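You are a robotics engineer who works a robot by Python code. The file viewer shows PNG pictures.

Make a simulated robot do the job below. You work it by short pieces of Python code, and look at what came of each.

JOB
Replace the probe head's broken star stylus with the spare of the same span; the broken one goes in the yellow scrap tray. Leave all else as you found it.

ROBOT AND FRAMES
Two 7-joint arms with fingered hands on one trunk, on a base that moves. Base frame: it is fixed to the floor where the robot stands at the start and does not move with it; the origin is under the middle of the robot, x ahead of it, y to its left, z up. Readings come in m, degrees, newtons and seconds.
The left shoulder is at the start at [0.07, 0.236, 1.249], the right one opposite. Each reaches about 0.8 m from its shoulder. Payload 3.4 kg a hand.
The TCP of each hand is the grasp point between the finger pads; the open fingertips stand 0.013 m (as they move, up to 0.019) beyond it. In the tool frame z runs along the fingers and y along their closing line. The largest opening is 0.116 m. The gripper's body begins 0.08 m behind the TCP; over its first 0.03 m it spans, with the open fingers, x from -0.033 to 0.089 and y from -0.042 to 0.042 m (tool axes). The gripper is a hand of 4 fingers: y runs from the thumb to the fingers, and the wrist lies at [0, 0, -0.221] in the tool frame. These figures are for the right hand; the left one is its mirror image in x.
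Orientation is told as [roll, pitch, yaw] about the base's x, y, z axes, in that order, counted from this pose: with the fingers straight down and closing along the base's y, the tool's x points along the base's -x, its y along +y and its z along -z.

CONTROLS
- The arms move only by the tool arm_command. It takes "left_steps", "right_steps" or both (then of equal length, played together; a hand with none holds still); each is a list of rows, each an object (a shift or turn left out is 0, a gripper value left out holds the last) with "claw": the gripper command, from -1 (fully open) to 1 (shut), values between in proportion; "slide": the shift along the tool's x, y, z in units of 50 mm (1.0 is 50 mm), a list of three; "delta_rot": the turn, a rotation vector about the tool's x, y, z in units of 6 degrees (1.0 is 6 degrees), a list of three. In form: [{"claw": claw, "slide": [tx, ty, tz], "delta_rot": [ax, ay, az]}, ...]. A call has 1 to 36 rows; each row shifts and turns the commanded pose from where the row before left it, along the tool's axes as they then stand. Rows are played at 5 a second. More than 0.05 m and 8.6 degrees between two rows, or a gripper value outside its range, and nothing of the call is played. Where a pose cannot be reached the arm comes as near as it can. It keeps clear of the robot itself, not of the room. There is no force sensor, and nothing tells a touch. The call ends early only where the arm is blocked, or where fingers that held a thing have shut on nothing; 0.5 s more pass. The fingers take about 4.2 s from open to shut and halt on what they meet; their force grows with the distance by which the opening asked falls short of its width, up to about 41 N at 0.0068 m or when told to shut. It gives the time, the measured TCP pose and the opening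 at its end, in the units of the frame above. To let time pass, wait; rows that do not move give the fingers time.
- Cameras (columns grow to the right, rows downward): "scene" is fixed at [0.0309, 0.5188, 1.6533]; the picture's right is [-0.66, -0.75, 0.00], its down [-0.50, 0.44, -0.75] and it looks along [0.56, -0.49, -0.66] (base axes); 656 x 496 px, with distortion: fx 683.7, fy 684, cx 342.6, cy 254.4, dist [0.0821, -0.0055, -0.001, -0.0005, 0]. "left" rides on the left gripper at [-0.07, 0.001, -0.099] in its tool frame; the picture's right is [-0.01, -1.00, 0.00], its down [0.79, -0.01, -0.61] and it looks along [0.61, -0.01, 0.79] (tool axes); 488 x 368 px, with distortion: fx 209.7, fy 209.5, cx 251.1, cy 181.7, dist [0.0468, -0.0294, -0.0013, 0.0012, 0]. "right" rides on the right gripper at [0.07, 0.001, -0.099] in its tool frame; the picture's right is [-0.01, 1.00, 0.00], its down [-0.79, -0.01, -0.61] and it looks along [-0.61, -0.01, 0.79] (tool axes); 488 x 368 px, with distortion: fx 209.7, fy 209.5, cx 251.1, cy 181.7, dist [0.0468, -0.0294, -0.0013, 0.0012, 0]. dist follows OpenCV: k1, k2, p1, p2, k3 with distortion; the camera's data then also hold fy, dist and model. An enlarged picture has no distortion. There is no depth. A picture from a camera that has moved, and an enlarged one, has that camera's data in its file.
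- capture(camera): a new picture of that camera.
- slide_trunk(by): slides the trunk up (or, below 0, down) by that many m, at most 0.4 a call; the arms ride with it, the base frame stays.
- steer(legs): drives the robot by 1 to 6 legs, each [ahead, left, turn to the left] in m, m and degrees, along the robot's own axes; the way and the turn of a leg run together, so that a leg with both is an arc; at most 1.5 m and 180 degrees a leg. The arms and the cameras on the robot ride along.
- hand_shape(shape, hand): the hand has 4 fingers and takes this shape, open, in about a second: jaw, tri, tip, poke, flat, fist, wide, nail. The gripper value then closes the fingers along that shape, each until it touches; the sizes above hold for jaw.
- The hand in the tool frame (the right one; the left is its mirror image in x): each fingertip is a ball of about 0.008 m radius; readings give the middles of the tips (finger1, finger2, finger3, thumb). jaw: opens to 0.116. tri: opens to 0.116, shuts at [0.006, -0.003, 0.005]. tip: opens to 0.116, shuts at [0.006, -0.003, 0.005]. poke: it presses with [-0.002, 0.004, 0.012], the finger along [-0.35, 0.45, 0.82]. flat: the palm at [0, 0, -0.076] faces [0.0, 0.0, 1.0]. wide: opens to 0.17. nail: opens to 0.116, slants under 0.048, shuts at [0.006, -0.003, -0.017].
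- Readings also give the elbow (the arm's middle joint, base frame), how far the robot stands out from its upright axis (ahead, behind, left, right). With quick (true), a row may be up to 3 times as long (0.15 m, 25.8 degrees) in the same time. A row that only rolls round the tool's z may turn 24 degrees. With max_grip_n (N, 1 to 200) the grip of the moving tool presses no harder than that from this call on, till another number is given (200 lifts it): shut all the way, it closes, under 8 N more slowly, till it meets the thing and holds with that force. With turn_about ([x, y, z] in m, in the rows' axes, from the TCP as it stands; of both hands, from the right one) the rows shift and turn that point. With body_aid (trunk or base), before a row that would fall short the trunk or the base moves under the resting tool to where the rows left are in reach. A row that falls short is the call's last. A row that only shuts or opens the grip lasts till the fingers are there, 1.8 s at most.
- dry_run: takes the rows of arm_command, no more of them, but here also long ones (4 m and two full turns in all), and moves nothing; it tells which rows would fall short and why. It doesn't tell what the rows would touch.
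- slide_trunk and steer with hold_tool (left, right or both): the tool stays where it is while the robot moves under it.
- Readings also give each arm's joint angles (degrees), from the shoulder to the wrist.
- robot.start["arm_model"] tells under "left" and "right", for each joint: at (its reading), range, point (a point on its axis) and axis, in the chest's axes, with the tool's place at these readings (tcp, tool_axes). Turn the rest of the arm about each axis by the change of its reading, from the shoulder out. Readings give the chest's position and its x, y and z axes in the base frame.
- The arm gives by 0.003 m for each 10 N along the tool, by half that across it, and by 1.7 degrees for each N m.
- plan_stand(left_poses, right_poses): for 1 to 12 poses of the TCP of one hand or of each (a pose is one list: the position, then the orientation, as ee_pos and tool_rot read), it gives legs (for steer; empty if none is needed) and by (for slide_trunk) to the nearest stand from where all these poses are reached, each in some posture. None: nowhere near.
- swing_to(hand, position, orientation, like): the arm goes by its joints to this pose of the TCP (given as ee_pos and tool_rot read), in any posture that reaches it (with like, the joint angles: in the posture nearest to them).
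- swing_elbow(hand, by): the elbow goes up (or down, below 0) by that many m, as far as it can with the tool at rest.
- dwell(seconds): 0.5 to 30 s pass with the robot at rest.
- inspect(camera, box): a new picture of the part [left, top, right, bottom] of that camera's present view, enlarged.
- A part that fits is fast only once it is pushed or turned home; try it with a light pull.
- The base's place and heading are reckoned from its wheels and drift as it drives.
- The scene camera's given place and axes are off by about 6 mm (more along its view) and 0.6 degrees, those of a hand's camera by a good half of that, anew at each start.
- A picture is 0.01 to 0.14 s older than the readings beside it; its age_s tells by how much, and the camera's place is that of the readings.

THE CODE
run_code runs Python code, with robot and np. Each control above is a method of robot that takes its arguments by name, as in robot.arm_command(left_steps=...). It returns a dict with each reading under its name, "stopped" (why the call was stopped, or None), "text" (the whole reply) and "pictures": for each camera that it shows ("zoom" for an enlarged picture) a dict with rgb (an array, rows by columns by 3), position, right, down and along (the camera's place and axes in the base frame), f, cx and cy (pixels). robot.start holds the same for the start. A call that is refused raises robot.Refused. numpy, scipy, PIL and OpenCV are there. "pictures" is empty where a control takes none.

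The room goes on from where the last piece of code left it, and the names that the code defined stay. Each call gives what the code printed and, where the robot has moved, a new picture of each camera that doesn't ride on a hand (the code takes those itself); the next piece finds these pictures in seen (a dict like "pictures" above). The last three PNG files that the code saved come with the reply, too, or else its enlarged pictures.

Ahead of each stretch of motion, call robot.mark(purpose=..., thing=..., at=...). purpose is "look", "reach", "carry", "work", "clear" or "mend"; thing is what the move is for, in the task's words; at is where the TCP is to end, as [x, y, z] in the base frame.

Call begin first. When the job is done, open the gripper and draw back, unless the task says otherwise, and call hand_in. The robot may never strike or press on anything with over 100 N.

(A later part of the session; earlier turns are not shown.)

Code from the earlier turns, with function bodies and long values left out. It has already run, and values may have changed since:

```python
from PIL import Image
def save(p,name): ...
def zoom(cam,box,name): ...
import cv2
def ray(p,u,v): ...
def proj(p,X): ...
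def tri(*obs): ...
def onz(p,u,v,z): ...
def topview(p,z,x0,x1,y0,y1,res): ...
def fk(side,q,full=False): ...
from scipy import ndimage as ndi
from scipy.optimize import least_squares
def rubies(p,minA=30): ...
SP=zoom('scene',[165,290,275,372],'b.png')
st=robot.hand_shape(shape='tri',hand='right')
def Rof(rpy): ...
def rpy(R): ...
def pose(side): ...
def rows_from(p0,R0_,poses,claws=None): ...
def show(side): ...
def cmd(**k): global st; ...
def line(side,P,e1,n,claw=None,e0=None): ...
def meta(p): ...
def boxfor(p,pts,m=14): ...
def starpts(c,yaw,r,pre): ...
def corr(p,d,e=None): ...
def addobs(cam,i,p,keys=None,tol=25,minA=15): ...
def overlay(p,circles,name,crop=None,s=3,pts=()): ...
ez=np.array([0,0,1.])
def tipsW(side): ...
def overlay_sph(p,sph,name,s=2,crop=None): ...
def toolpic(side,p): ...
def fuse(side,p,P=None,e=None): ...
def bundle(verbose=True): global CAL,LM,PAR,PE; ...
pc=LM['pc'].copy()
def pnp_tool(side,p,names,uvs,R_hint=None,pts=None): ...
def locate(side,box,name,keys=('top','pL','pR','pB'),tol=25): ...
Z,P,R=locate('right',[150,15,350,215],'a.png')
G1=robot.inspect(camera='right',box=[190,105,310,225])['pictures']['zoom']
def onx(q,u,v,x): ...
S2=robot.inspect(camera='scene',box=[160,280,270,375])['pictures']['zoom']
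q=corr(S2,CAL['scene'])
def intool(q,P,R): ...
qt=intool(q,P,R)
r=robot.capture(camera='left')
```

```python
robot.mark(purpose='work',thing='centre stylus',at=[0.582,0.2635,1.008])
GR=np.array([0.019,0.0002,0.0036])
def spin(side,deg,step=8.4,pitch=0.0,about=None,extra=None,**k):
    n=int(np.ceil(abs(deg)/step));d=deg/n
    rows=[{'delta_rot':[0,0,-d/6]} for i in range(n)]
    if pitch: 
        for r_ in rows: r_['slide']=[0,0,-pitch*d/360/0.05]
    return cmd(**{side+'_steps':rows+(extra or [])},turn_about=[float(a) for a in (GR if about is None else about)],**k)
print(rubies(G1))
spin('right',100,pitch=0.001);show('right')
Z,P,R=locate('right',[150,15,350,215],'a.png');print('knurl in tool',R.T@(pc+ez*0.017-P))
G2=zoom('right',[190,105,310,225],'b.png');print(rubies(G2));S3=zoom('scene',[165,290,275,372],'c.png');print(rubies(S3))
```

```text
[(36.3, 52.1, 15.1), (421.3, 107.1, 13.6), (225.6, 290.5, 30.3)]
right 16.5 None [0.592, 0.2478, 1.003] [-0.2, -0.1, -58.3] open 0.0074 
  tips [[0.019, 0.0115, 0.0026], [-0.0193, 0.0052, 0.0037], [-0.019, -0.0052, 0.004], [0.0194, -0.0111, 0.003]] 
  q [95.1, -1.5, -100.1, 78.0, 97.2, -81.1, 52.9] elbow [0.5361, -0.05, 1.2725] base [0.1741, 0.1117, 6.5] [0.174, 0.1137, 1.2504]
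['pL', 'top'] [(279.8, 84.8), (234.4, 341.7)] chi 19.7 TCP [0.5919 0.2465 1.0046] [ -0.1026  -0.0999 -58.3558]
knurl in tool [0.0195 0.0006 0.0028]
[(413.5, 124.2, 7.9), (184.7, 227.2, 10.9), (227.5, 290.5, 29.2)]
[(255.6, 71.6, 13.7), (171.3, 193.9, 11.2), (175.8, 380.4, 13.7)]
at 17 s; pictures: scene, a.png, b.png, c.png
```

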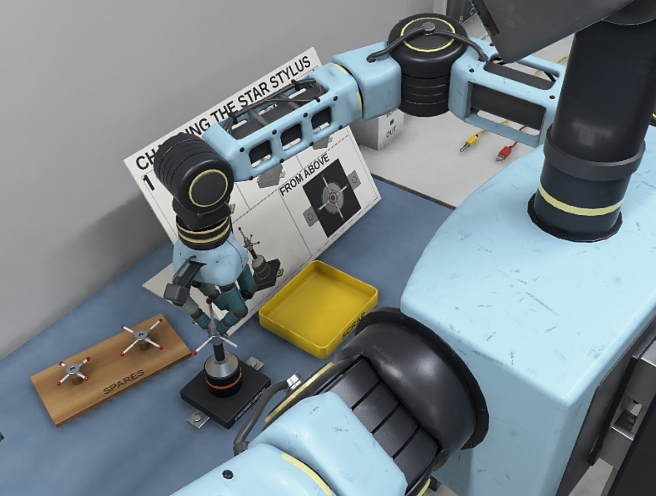

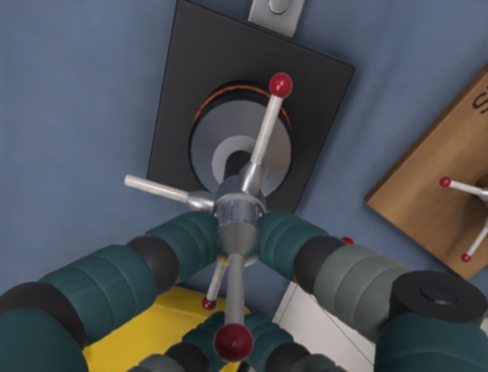

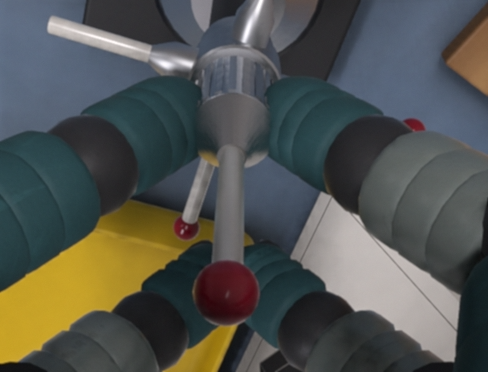

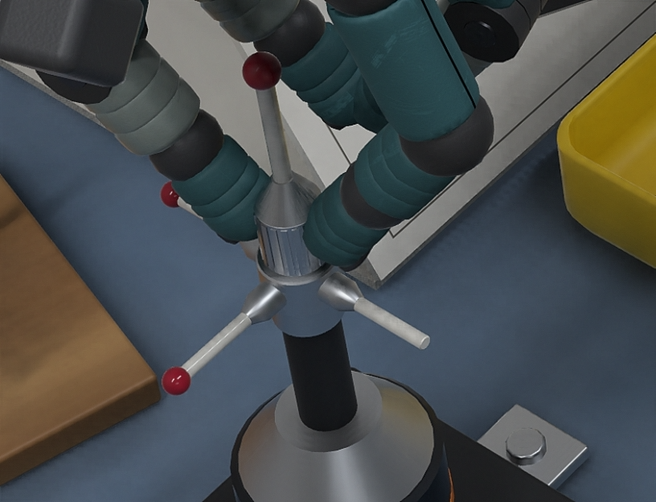

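```python
def rubyfit(p,u,v,r0):
    """sub-pixel circle on the red-green edge"""
    im=np.asarray(p['rgb']).astype(float);ch=ndi.gaussian_filter(im[...,0]-im[...,1],0.6)
    for it in range(2):
        pts=[]
        for a in np.radians(np.arange(0,360,7.5)):
            rs=np.arange(r0*0.6,r0*1.4,0.1);pr=ndi.map_coordinates(ch,[v+rs*np.sin(a),u+rs*np.cos(a)],order=1)
            g=-np.gradient(ndi.gaussian_filter1d(pr,6));k=np.argmax(g)
            if pr[:max(k,1)].max()>14 and 3<k<len(rs)-4: pts.append((u+rs[k]*np.cos(a),v+rs[k]*np.sin(a)))
        h=np.array(pts)
        if len(h)<10: return None
        f=least_squares(lambda a:np.hypot(h[:,0]-a[0],h[:,1]-a[1])-a[2],[u,v,r0],loss='cauchy',f_scale=0.4+r0*0.015);u,v,r0=f.x
    return tuple(float(round(a,2)) for a in (u,v,r0))
def rubies(p,minA=30):
    im=ndi.gaussian_filter(np.asarray(p['rgb']).astype(float),(0.6,0.6,0))
    m=(im[...,0]>1.8*im[...,1])&(im[...,0]-im[...,1]>14)&(im[...,2]>0.85*im[...,1])
    m=ndi.binary_fill_holes(ndi.binary_closing(m,iterations=1));lab,n=ndi.label(m);out=[]
    for i in range(1,n+1):
        yy,xx=np.nonzero(lab==i)
        if len(yy)<minA: continue
        o=rubyfit(p,xx.mean(),yy.mean(),np.sqrt(len(yy)/np.pi)+0.5)
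        if o: out.append(o)
    return out
def side_by(ps,crop,name,s=4):
    ims=[cv2.resize((255*(np.asarray(p['rgb'])[crop[1]:crop[3],crop[0]:crop[2]]/255.)**0.75).astype(np.uint8),None,fx=s,fy=s,interpolation=cv2.INTER_CUBIC) for p in ps]
    Image.fromarray(np.hstack(ims)).save(name)
print(rubies(SP),rubies(S3))
side_by([SP,S3],[235,170,365,310],'a.png',5);side_by([G1,G2],[170,20,300,170],'b.png',5)
```

```text
[(261.54, 70.98, 18.89), (419.32, 162.45, 12.68), (173.98, 193.43, 13.42), (175.41, 380.44, 13.97)] [(261.53, 70.57, 18.89), (169.02, 195.94, 8.99), (175.65, 380.56, 13.98)]
at 17 s; pictures: a.png, b.png
```

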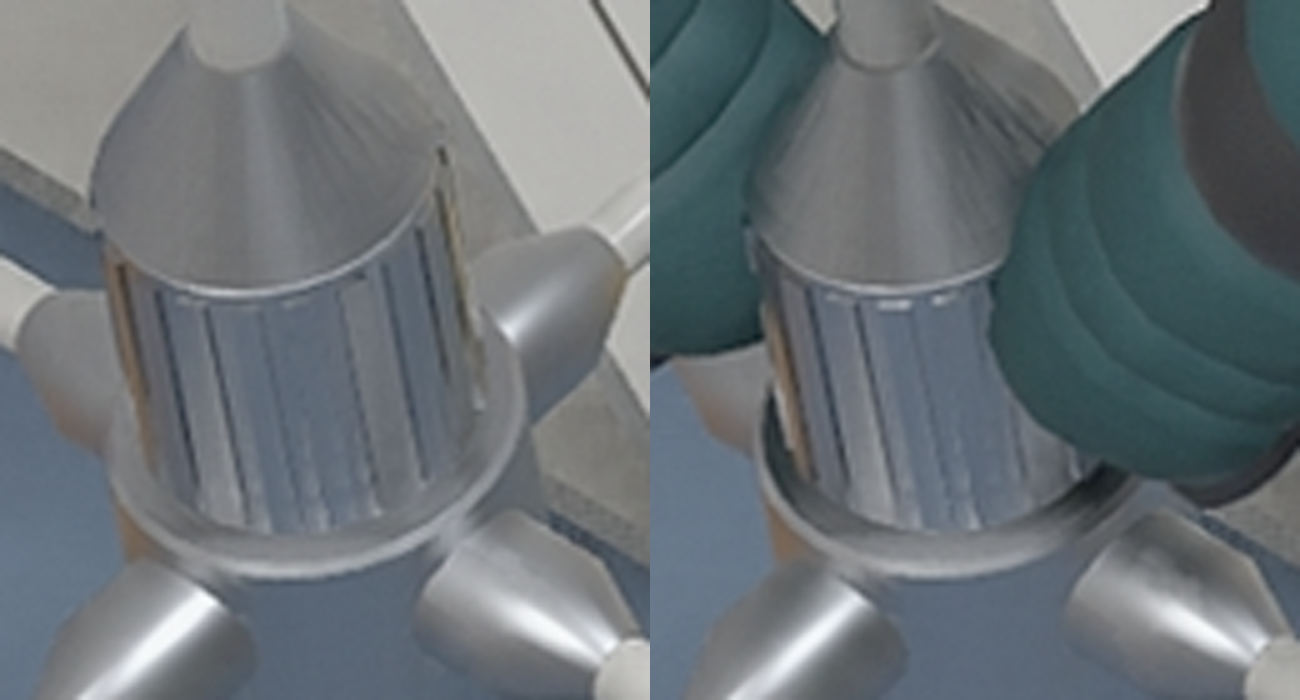

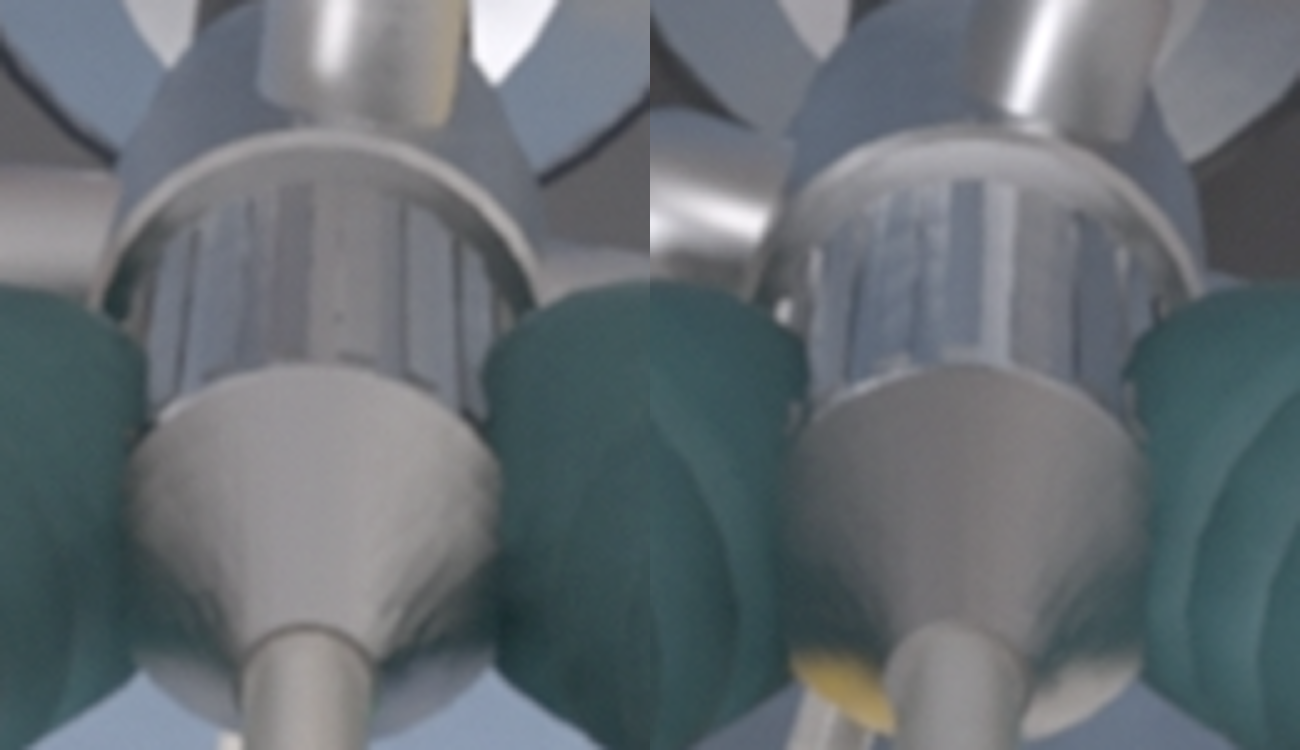

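```python
TOP0=np.array([261.54,70.98]);qS=corr(SP,CAL['scene']);dTOP=(proj(qS,LM['top']+ez*0.001)-proj(qS,LM['top']));print(dTOP)
def rise(name='c.png'):
    S=zoom('scene',[165,290,275,372],name);rb=rubies(S);print(rb)
    for u,v,r_ in rb:
        if r_>17: d=np.array([u,v])-TOP0;print('rise mm',round(d@dTOP/(dTOP@dTOP),2),'side px',round(np.cross(np.r_[dTOP,0]/np.linalg.norm(dTOP),np.r_[d,0])[2],2))
    return S
spin('right',205,step=12,pitch=0.002);show('right')
Z,P,R=locate('right',[150,15,350,215],'a.png',keys=('pL','pR','pB'));print('knurl in tool',R.T@(pc+ez*0.017-P))
G2=zoom('right',[190,105,310,225],'b.png');print(rubies(G2));S3=rise()
```

```text
[-0.6726 -3.3955]
Traceback (most recent call last):
  File "code25", line 7, in <module>
    spin('right',205,step=12,pitch=0.002);show('right')
    ~~~~^^^^^^^^^^^^^^^^^^^^^^^^^^^^^^^^^
  File "code23", line 8, in spin
    return cmd(**{side+'_steps':rows+(extra or [])},turn_about=[float(a) for a in (GR if about is None else about)],**k)
  File "code12", line 16, in cmd
    st=robot.arm_command(**k);return st
Refused: row 1 steps farther than a row can; nothing moved
at 17 s; pictures: scene
```

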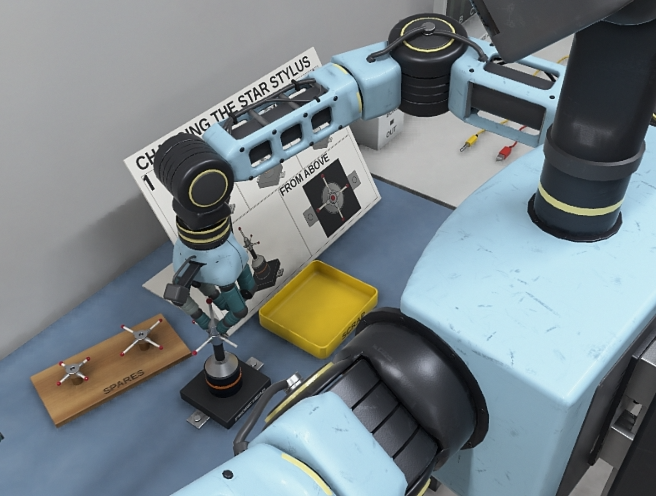

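```python
spin('right',205,pitch=0.002);show('right')
Z,P,R=locate('right',[150,15,350,215],'a.png',keys=('pL','pR','pB'));print('knurl in tool',R.T@(pc+ez*0.017-P))
G2=zoom('right',[190,105,310,225],'b.png');print(rubies(G2));S3=rise()
```

```text
right 22.1 None [0.5669, 0.2746, 1.005] [0.4, 0.1, 146.8] open 0.0074 
  tips [[0.019, 0.0115, 0.0026], [-0.0193, 0.0052, 0.0037], [-0.019, -0.0052, 0.004], [0.0183, -0.0112, 0.0036]] 
  q [91.1, -6.2, -95.7, 76.4, 92.4, -84.9, -148.3] elbow [0.5283, -0.0272, 1.2554] base [0.1741, 0.1117, 6.5] [0.1745, 0.115, 1.2517]
['pR', 'pB'] [(328.59, 120.04), (137.97, 127.71)] chi 0.9 TCP [0.5663 0.2742 1.005 ] [  0.4039   0.0997 146.786 ]
knurl in tool [0.0192 0.0003 0.0033]
[(126.41, 205.41, 3.83), (226.34, 291.73, 32.97)]
[(175.59, 380.59, 14.0)]
at 22 s; pictures: scene, a.png, b.png, c.png
```

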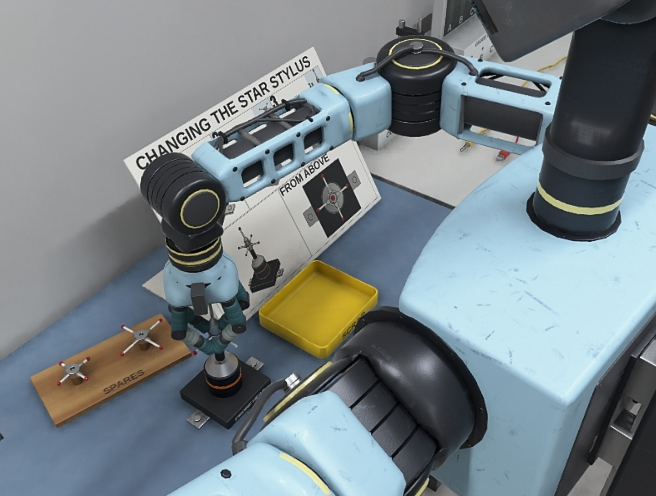

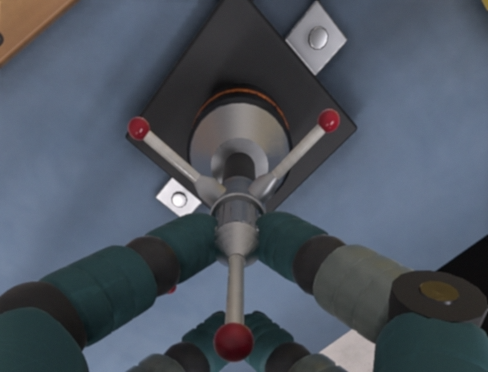

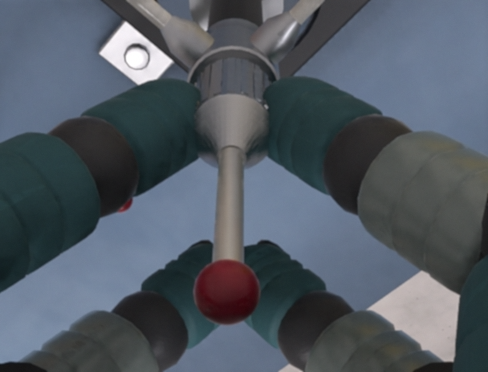

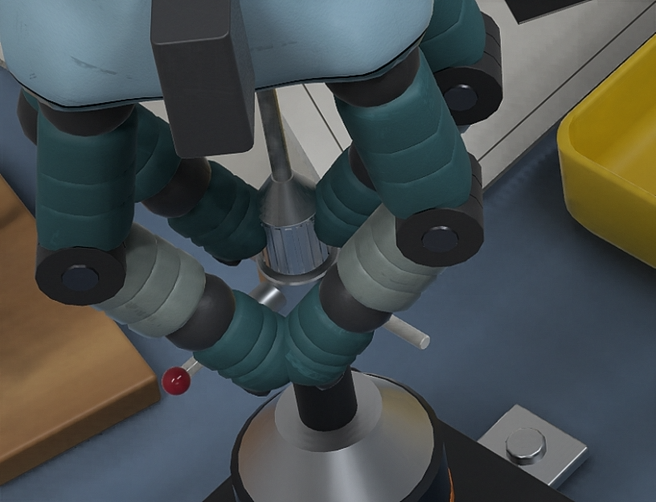

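```python
side_by([SP,S3],[235,170,365,310],'a.png',5)
def rimrow(S):
    g=np.asarray(S['rgb']).astype(float).mean(2)[205:245,280:292].mean(1);k=np.argmax(g);return 205+k+0.5*(g[k-1]-g[k+1])/(g[k-1]-2*g[k]+g[k+1])
print(rimrow(SP),rimrow(S3),(rimrow(SP)-rimrow(S3))/3.1)
print([l for l in st['text'].split('\n') if 'allow' in l])
```

```text
227.97677400968936 228.82333645735707 -0.27308466053797026
["right joints allow a turn about the tool's z of: [320.0, -20.0]"]
at 22 s; pictures: a.png
```

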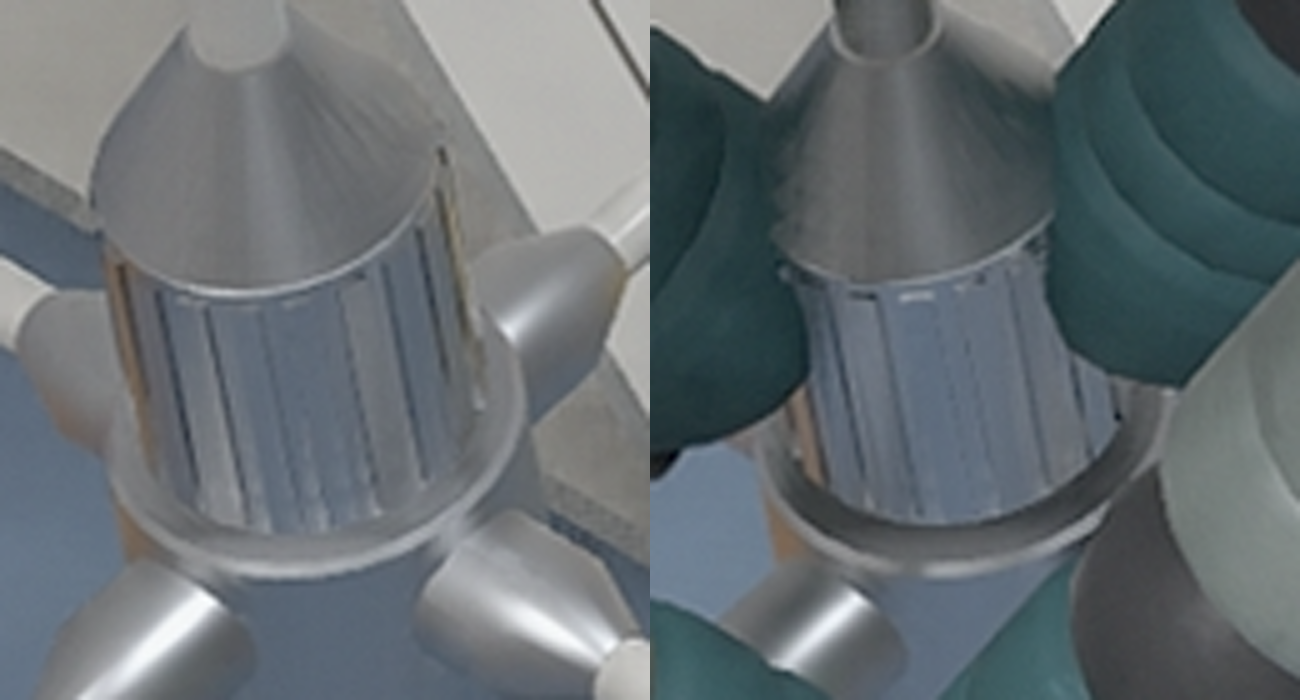

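```python
spin('right',12,pitch=0.06);show('right')
Z,P,R=locate('right',[150,15,350,215],'b.png',keys=('pL','pR','pB'));print('knurl in tool',R.T@(pc+ez*0.017-P))
S4=rise();side_by([S3,S4],[235,170,365,310],'a.png',5)
```

```text
right 23.0 None [0.5652, 0.2701, 1.0044] [0.2, 0.1, 158.8] open 0.0073 
  tips [[0.0195, 0.0122, 0.0044], [-0.0193, 0.0052, 0.0037], [-0.019, -0.0052, 0.004], [0.0183, -0.0112, 0.0036]] 
  q [90.8, -5.2, -95.2, 77.9, 91.7, -85.0, -159.6] elbow [0.53, -0.034, 1.2528] base [0.174, 0.1116, 6.5] [0.1754, 0.1144, 1.2505]
['pB', 'pR'] [(157.93, 107.65), (344.5, 143.16)] chi 1.6 TCP [0.5646 0.2708 1.0052] [  0.2006   0.1016 158.7977]
knurl in tool [0.019  0.0004 0.0035]
[(175.61, 380.6, 14.02)]
at 23 s; pictures: scene, b.png, c.png, a.png
```

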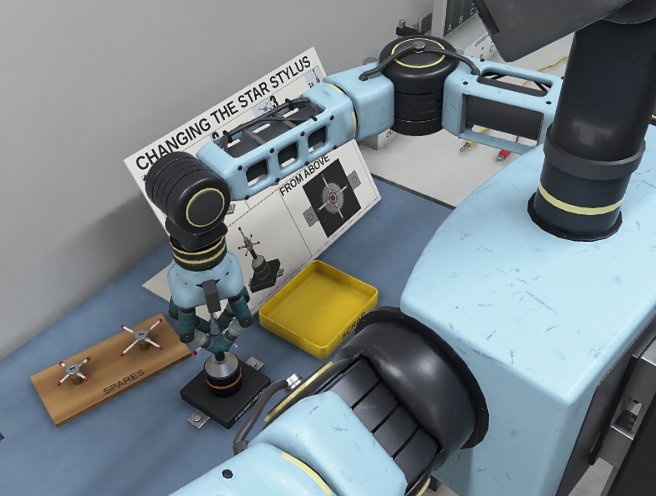

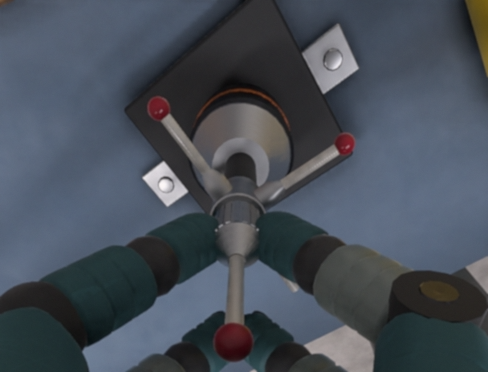

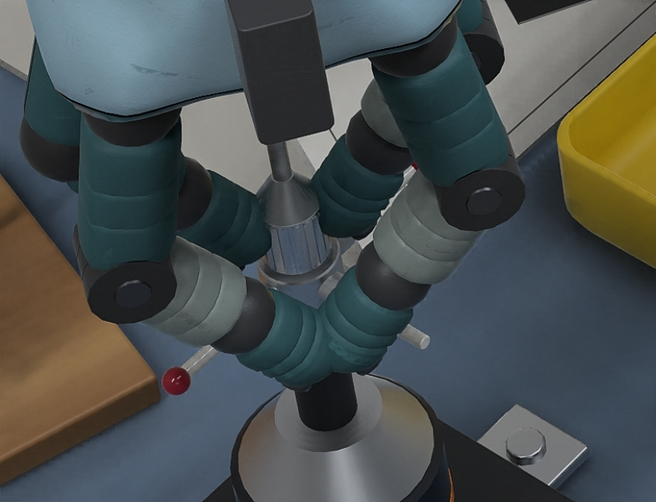

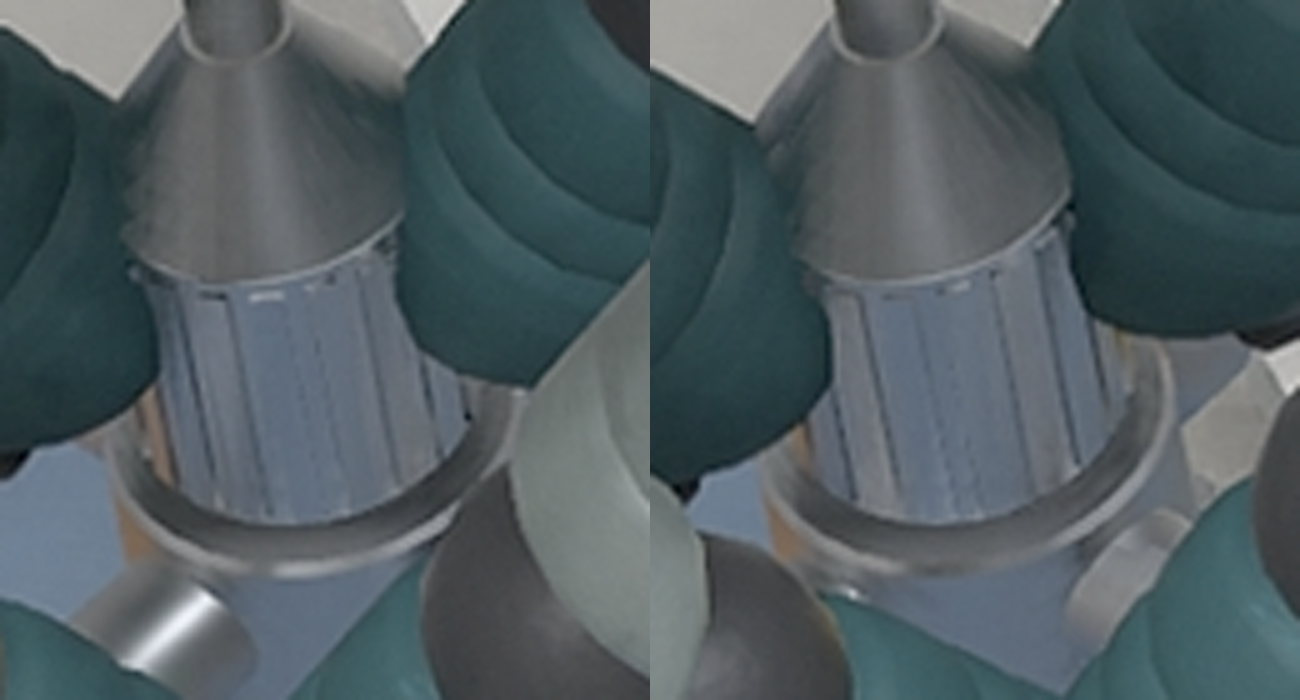

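```python
TURN=317
def rewind(deg,claw=0.48,dz=0.0):
    n=int(np.ceil(abs(deg)/17))+2;w=np.ones(n);w[0]=w[-1]=0.35;w[1]=w[-2]=0.7;w/=w.sum()
    rows=[{'claw':claw}]+[{'delta_rot':[0,0,-deg*a/6],'slide':[0,0,-dz*a/0.05]} for a in w]
    cmd(right_steps=rows,turn_about=[float(a) for a in GR],quick=True)
rewind(-310,dz=-0.001);show('right')
Z,P,R=locate('right',[150,15,350,215],'b.png',keys=('pL','pR','pB'));print('knurl in tool',R.T@(pc+ez*0.017-P))
S4=rise()
```

```text
right 28.6 None [0.5668, 0.2558, 1.0046] [0.3, -0.2, -151.3] open 0.0295 
  tips [[0.0195, 0.0228, 0.0051], [-0.0186, 0.0234, 0.0053], [-0.0186, -0.0225, 0.0046], [0.0176, -0.023, 0.0055]] 
  q [99.7, -3.3, -103.9, 81.8, 102.0, -77.5, 150.0] elbow [0.5311, -0.0432, 1.2882] base [0.1741, 0.1117, 6.5] [0.1755, 0.1132, 1.2502]
['pB', 'pL'] [(270.37, 84.83), (116.22, 183.36)] chi 5.6 TCP [0.5657 0.2542 1.0056] [   0.2971   -0.2016 -151.2862]
knurl in tool [ 0.0189 -0.0003  0.0037]
[(256.81, 83.19, 4.53), (419.11, 162.22, 12.69), (175.58, 380.59, 13.98)]
at 29 s; pictures: scene, b.png, c.png
```

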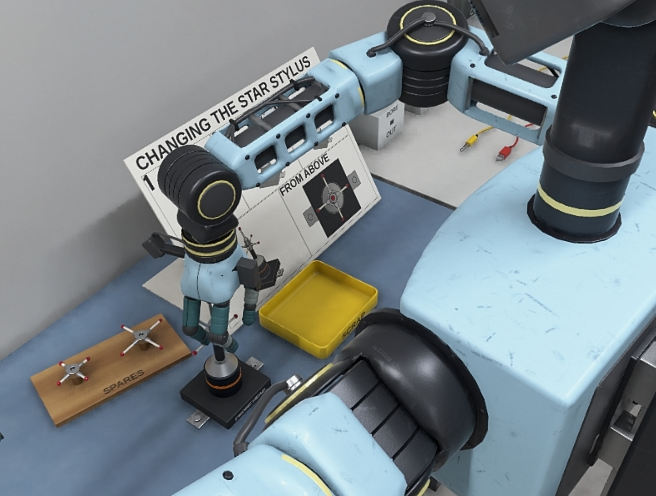

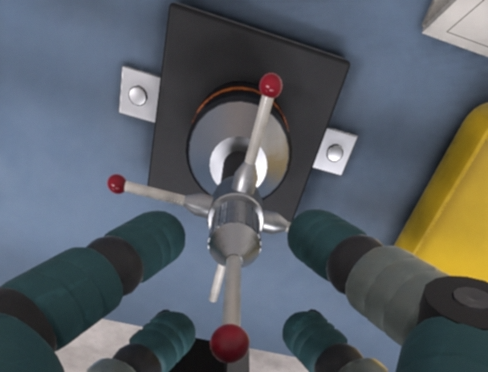

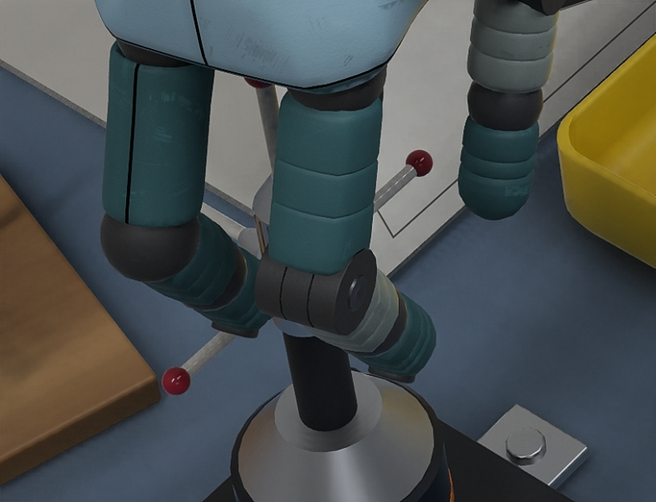

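```python
def stroke(deg,pitch,close=True,grip=30):
    n=int(np.ceil(abs(deg)/8.55));d=deg/n
    rows=([{'claw':1.0}] if close else [])+[{'delta_rot':[0,0,-d/6],'slide':[0,0,-pitch*d/360/0.05]} for i in range(n)]
    cmd(right_steps=rows,turn_about=[float(a) for a in GR],max_grip_n=grip)
stroke(299,0.0035);TURN+=299;show('right')
Z,P,R=locate('right',[150,15,350,215],'b.png',keys=('pL','pR','pB'));print('knurl in tool',R.T@(pc+ez*0.017-P))
S4=rise();side_by([S3,S4],[235,160,365,310],'a.png',5)
```

```text
right 37.5 None [0.5671, 0.2738, 1.0052] [0.1, -0.2, 147.6] open 0.0059 
  tips [[0.0185, 0.0126, 0.0039], [-0.019, 0.0052, 0.0041], [-0.0188, -0.0038, 0.0036], [0.0176, -0.0106, 0.0039]] 
  q [91.7, -6.0, -95.7, 76.5, 93.2, -84.6, -149.0] elbow [0.5293, -0.0299, 1.2547] base [0.1741, 0.1117, 6.5] [0.1759, 0.1132, 1.25]
['pR', 'pB'] [(329.73, 120.06), (140.48, 125.3)] chi 3.9 TCP [0.5662 0.274  1.0062] [  0.1065  -0.1978 147.5713]
knurl in tool [0.0192 0.0003 0.0043]
[(175.59, 380.59, 14.01)]
at 38 s; pictures: scene, b.png, c.png, a.png
```

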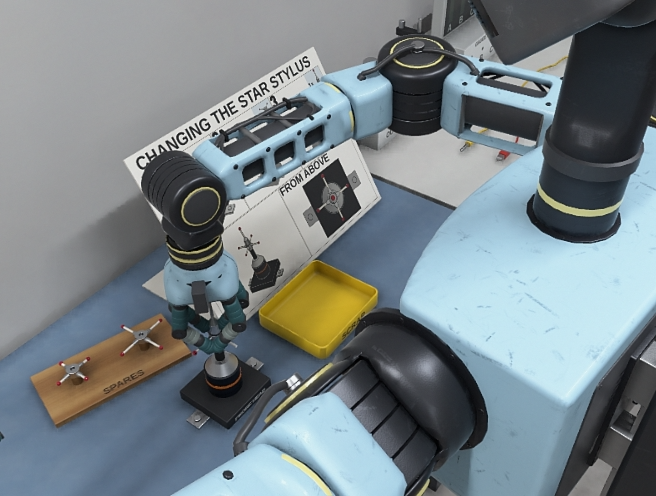

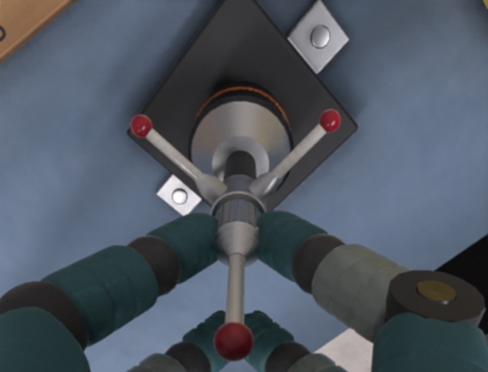

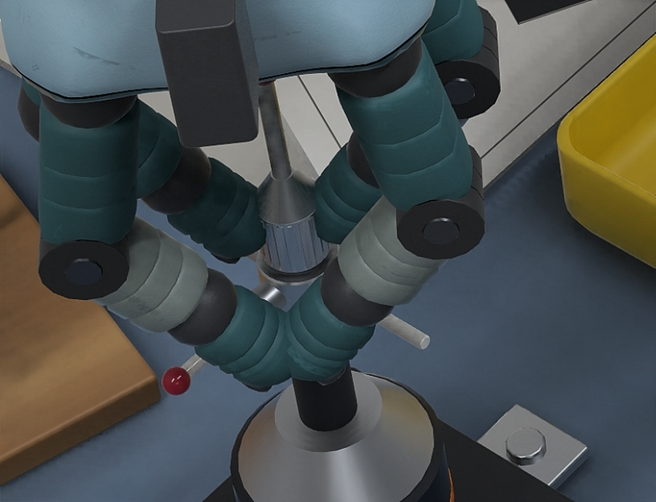

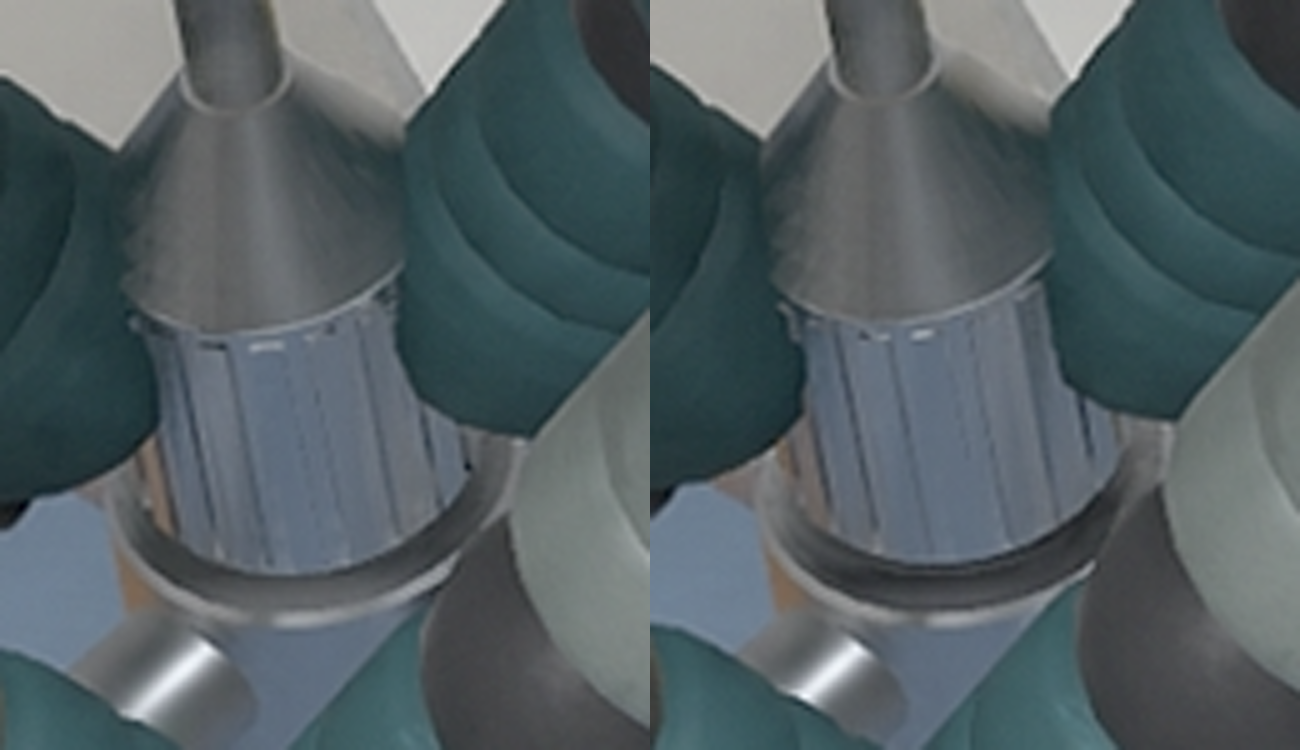

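```python
rewind(-303,dz=-0.0003);show('right')
Z,P,R=locate('right',[150,15,350,215],'b.png',keys=('pL','pR','pB'));print('knurl in tool',R.T@(pc+ez*0.017-P))
G=zoom('right',[190,105,310,225],'a.png');print(rubies(G))
```

```text
right 43.0 None [0.5648, 0.254, 1.008] [0.1, -0.4, -155.2] open 0.0313 
  tips [[0.0192, 0.0229, 0.0053], [-0.0181, 0.0234, 0.0043], [-0.0192, -0.0228, 0.0038], [0.018, -0.0229, 0.0043]] 
  q [99.9, -3.2, -103.4, 81.7, 102.2, -78.0, 153.9] elbow [0.5317, -0.0447, 1.288] base [0.1741, 0.1117, 6.5] [0.1754, 0.1133, 1.2497]
['pB', 'pL'] [(259.71, 77.02), (117.12, 184.09)] chi 4.3 TCP [0.5646 0.2546 1.009 ] [   0.0918   -0.3999 -155.1677]
knurl in tool [ 0.0198 -0.0007  0.0071]
[(35.41, 31.76, 15.25), (216.46, 273.5, 31.49)]
at 43 s; pictures: scene, b.png, a.png
```

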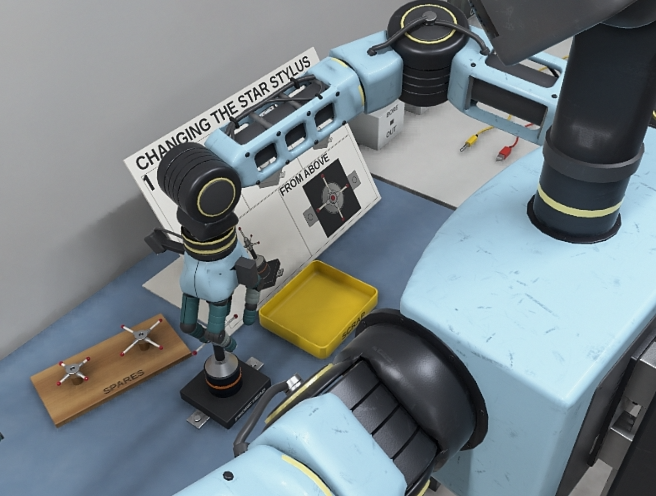

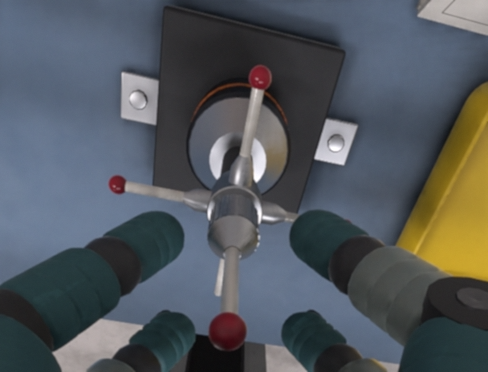

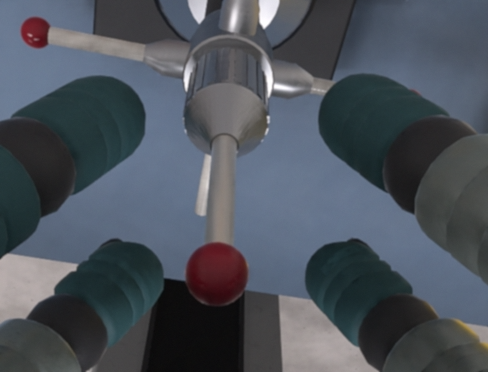

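```python
def stroke(deg,pitch,trim=None,grip=30,close=True):
    n=int(np.ceil(abs(deg)/8.55));d=deg/n
    rows=([{'slide':[float(a)/0.05 for a in trim],'claw':0.52}] if trim is not None else [])+([{'claw':1.0}] if close else [])+[{'delta_rot':[0,0,-d/6],'slide':[0,0,-pitch*d/360/0.05]} for i in range(n)]
    cmd(right_steps=rows,turn_about=[float(a) for a in GR],max_grip_n=grip)
stroke(290,0.0035,trim=[0.0007,-0.0008,0.0022]);TURN+=290;show('right')
Z,P,R=locate('right',[150,15,350,215],'b.png',keys=('pL','pR','pB'));print('knurl in tool',R.T@(pc+ez*0.017-P))
G=robot.inspect(camera='right',box=[190,105,310,225])['pictures']['zoom'];print(rubies(G))
S5=rise();side_by([S4,S5],[235,160,365,310],'a.png',5)
```

```text
right 52.1 None [0.5701, 0.2774, 1.0067] [0.1, -0.1, 134.7] open 0.0073 
  tips [[0.0192, 0.0113, 0.0042], [-0.0186, 0.0046, 0.0025], [-0.0183, -0.0044, 0.003], [0.0182, -0.0105, 0.0031]] 
  q [91.9, -7.0, -95.7, 74.7, 93.5, -84.7, -137.0] elbow [0.5271, -0.0282, 1.2544] base [0.1741, 0.1117, 6.5] [0.1747, 0.1131, 1.2491]
['pR', 'pB', 'pL'] [(306.66, 100.05), (128.47, 149.99), (188.82, 292.76)] chi 7.4 TCP [0.5693 0.2772 1.0076] [  0.1081  -0.0965 134.6368]
knurl in tool [0.0188 0.0005 0.0059]
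[(153.24, 210.21, 12.49), (227.25, 288.02, 32.3)]
[(165.0, 199.33, 3.91), (175.61, 380.61, 14.01)]
at 52 s; pictures: scene, b.png, c.png, a.png
```

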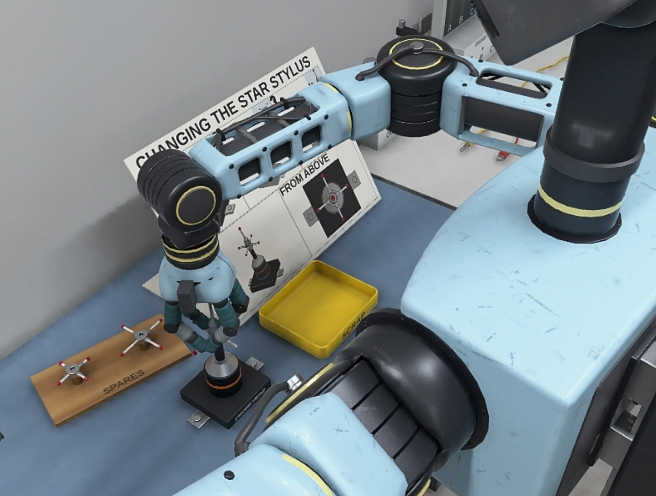

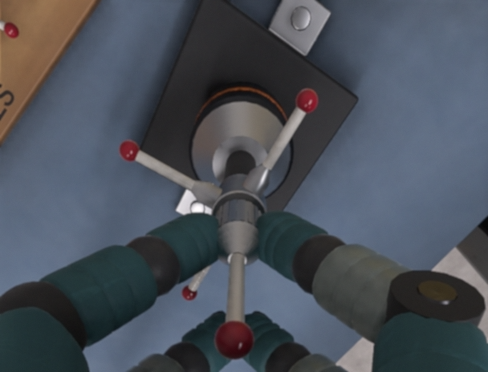

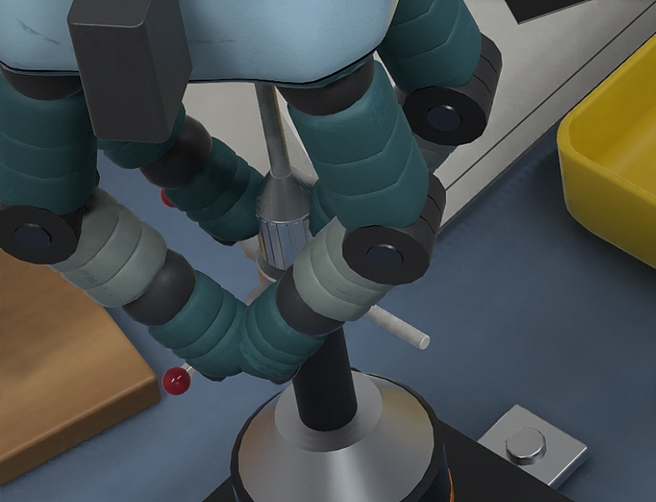

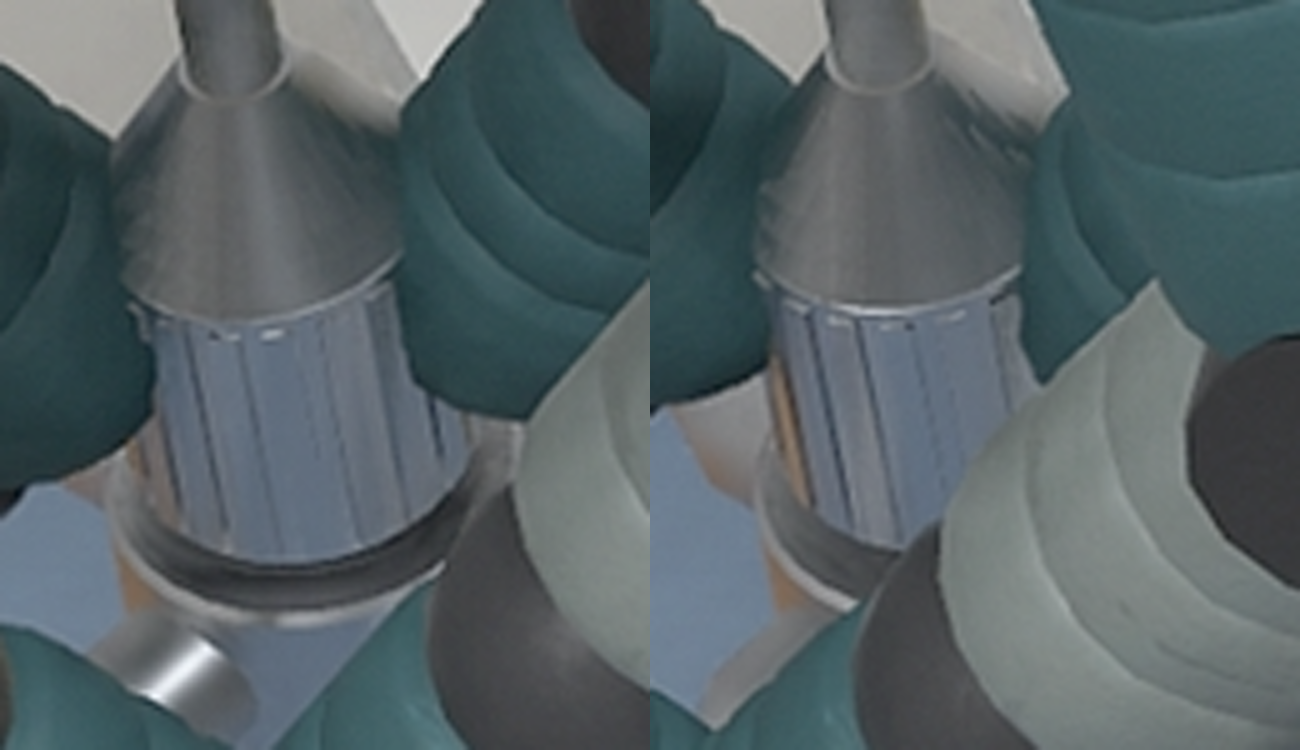

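```python
def where():
    Z,P,R=locate('right',[150,15,350,215],'b.png',keys=('pL','pR','pB'));k=R.T@(pc+ez*(0.017+0.0007*TURN/360)-P);print('TURN',TURN,'knurl in tool',k,'off',k-GR)
    G=robot.inspect(camera='right',box=[190,105,310,225])['pictures']['zoom'];print([r_ for r_ in rubies(G) if r_[2]>25]);return k-GR
rewind(-294,dz=-0.0022);show('right');off=where()
```

```text
right 57.6 None [0.5653, 0.2578, 1.0096] [0.4, -0.1, -159.4] open 0.0299 
  tips [[0.0199, 0.0228, 0.0051], [-0.0187, 0.0225, 0.0045], [-0.0192, -0.0229, 0.0044], [0.0184, -0.0228, 0.0045]] 
  q [100.2, -4.1, -103.9, 81.2, 102.4, -77.7, 158.4] elbow [0.5303, -0.0372, 1.2894] base [0.1741, 0.1117, 6.5] [0.1749, 0.1127, 1.2481]
['pB', 'pL'] [(252.08, 80.77), (120.96, 197.9)] chi 0.6 TCP [0.565  0.2572 1.0092] [   0.4026   -0.1013 -159.4026]
TURN 906 knurl in tool [0.0183 0.0002 0.0057] off [-0.0007 -0.      0.0021]
[(225.45, 284.11, 31.59)]
at 58 s; pictures: scene, b.png
```

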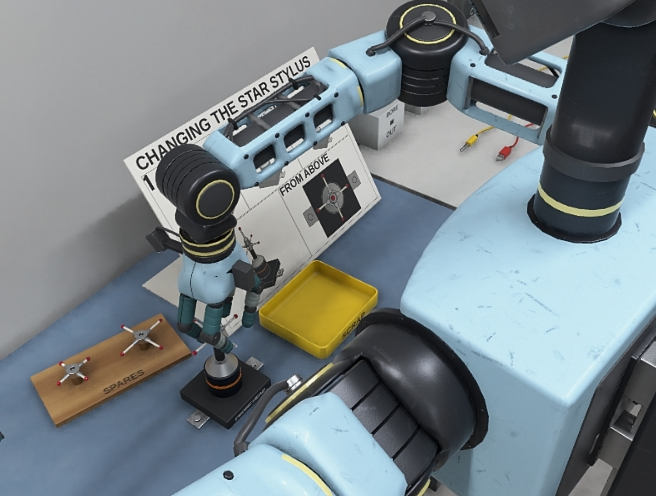

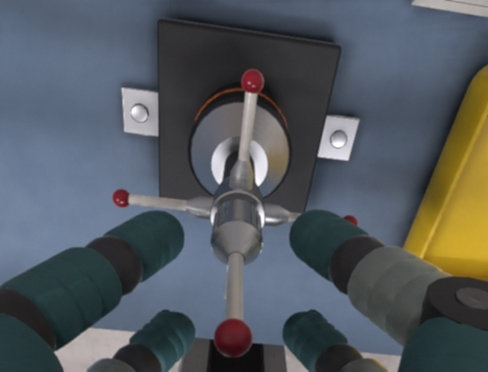

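```python
stroke(290,0.0035,trim=off*[0.7,1,0.9]);TURN+=290;show('right');where()
S6=rise();side_by([S5,S6],[235,150,365,310],'a.png',5)
```

```text
right 66.6 None [0.5698, 0.278, 1.0065] [0.1, -0.1, 130.7] open 0.008 
  tips [[0.0193, 0.0118, 0.0042], [-0.0186, 0.0055, 0.0031], [-0.019, -0.0045, 0.0031], [0.0189, -0.0113, 0.0035]] 
  q [91.4, -7.2, -95.2, 74.4, 92.9, -85.1, -133.0] elbow [0.5247, -0.0273, 1.2534] base [0.1741, 0.1117, 6.5] [0.1752, 0.1126, 1.2481]
['pR', 'pB', 'pL'] [(298.76, 90.72), (124.49, 154.88), (194.77, 293.66)] chi 8.6 TCP [0.5696 0.2788 1.0074] [  0.1063  -0.0981 130.6313]
TURN 1196 knurl in tool [0.0198 0.0004 0.0032] off [ 0.0008  0.0002 -0.0004]
[(226.11, 286.98, 32.88)]
[(166.81, 199.73, 4.99), (175.36, 380.82, 13.82)]
at 67 s; pictures: scene, b.png, c.png, a.png
```

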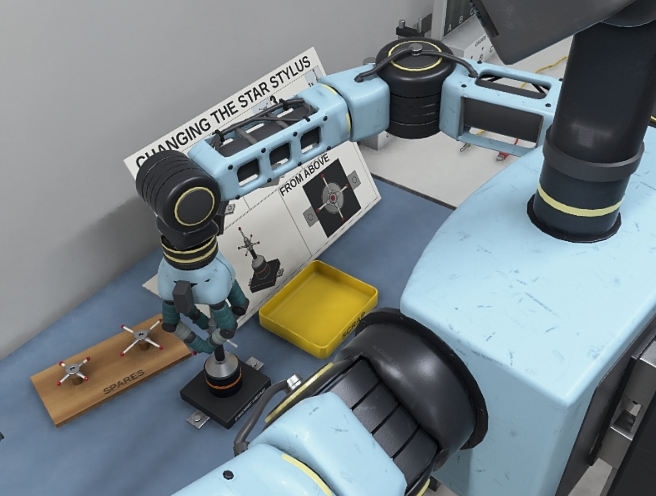

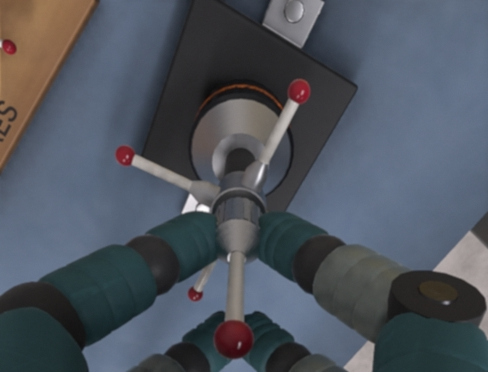

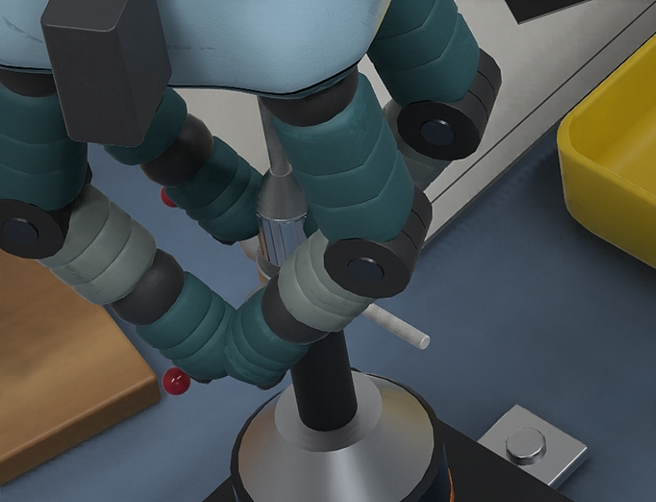

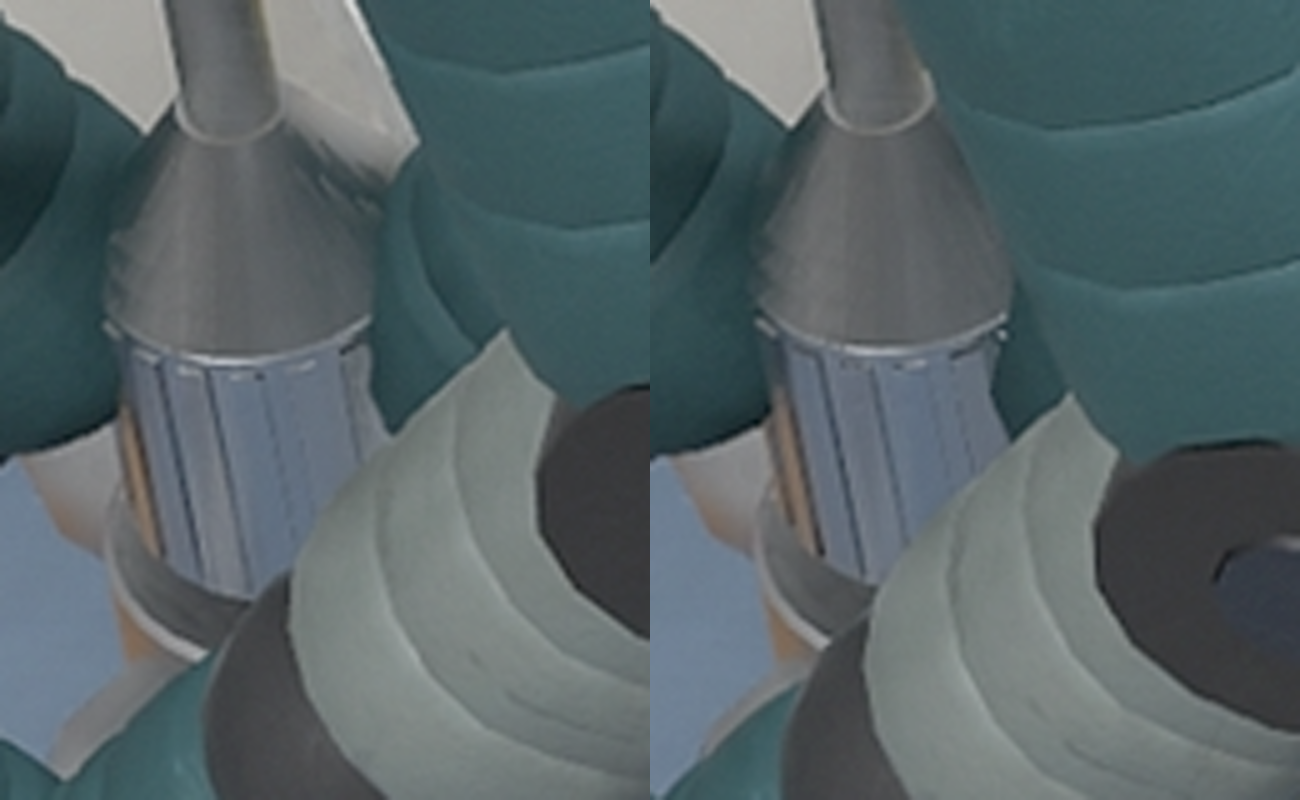

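```python
spin('right',25,pitch=0.03);TURN+=25;show('right');where()
S7=rise();side_by([S6,S7],[235,150,365,310],'a.png',5)
```

```text
right 67.9 None [0.5654, 0.2718, 1.0062] [0.4, -0.4, 155.9] open 0.0075 
  tips [[0.0193, 0.0118, 0.0042], [-0.0186, 0.0055, 0.0031], [-0.019, -0.0045, 0.0031], [0.0189, -0.0113, 0.0035]] 
  q [92.1, -5.6, -95.5, 77.2, 93.6, -85.0, -157.0] elbow [0.533, -0.0301, 1.2563] base [0.174, 0.1117, 6.5] [0.1747, 0.1133, 1.2481]
['pB', 'pR'] [(153.74, 107.5), (340.09, 132.43)] chi 3.5 TCP [0.5644 0.2719 1.0076] [  0.4028  -0.3965 155.8932]
TURN 1221 knurl in tool [0.0197 0.0005 0.0034] off [ 0.0007  0.0003 -0.0002]
[(228.2, 288.26, 32.68)]
[(175.63, 380.56, 14.04)]
at 68 s; pictures: scene, b.png, c.png, a.png
```

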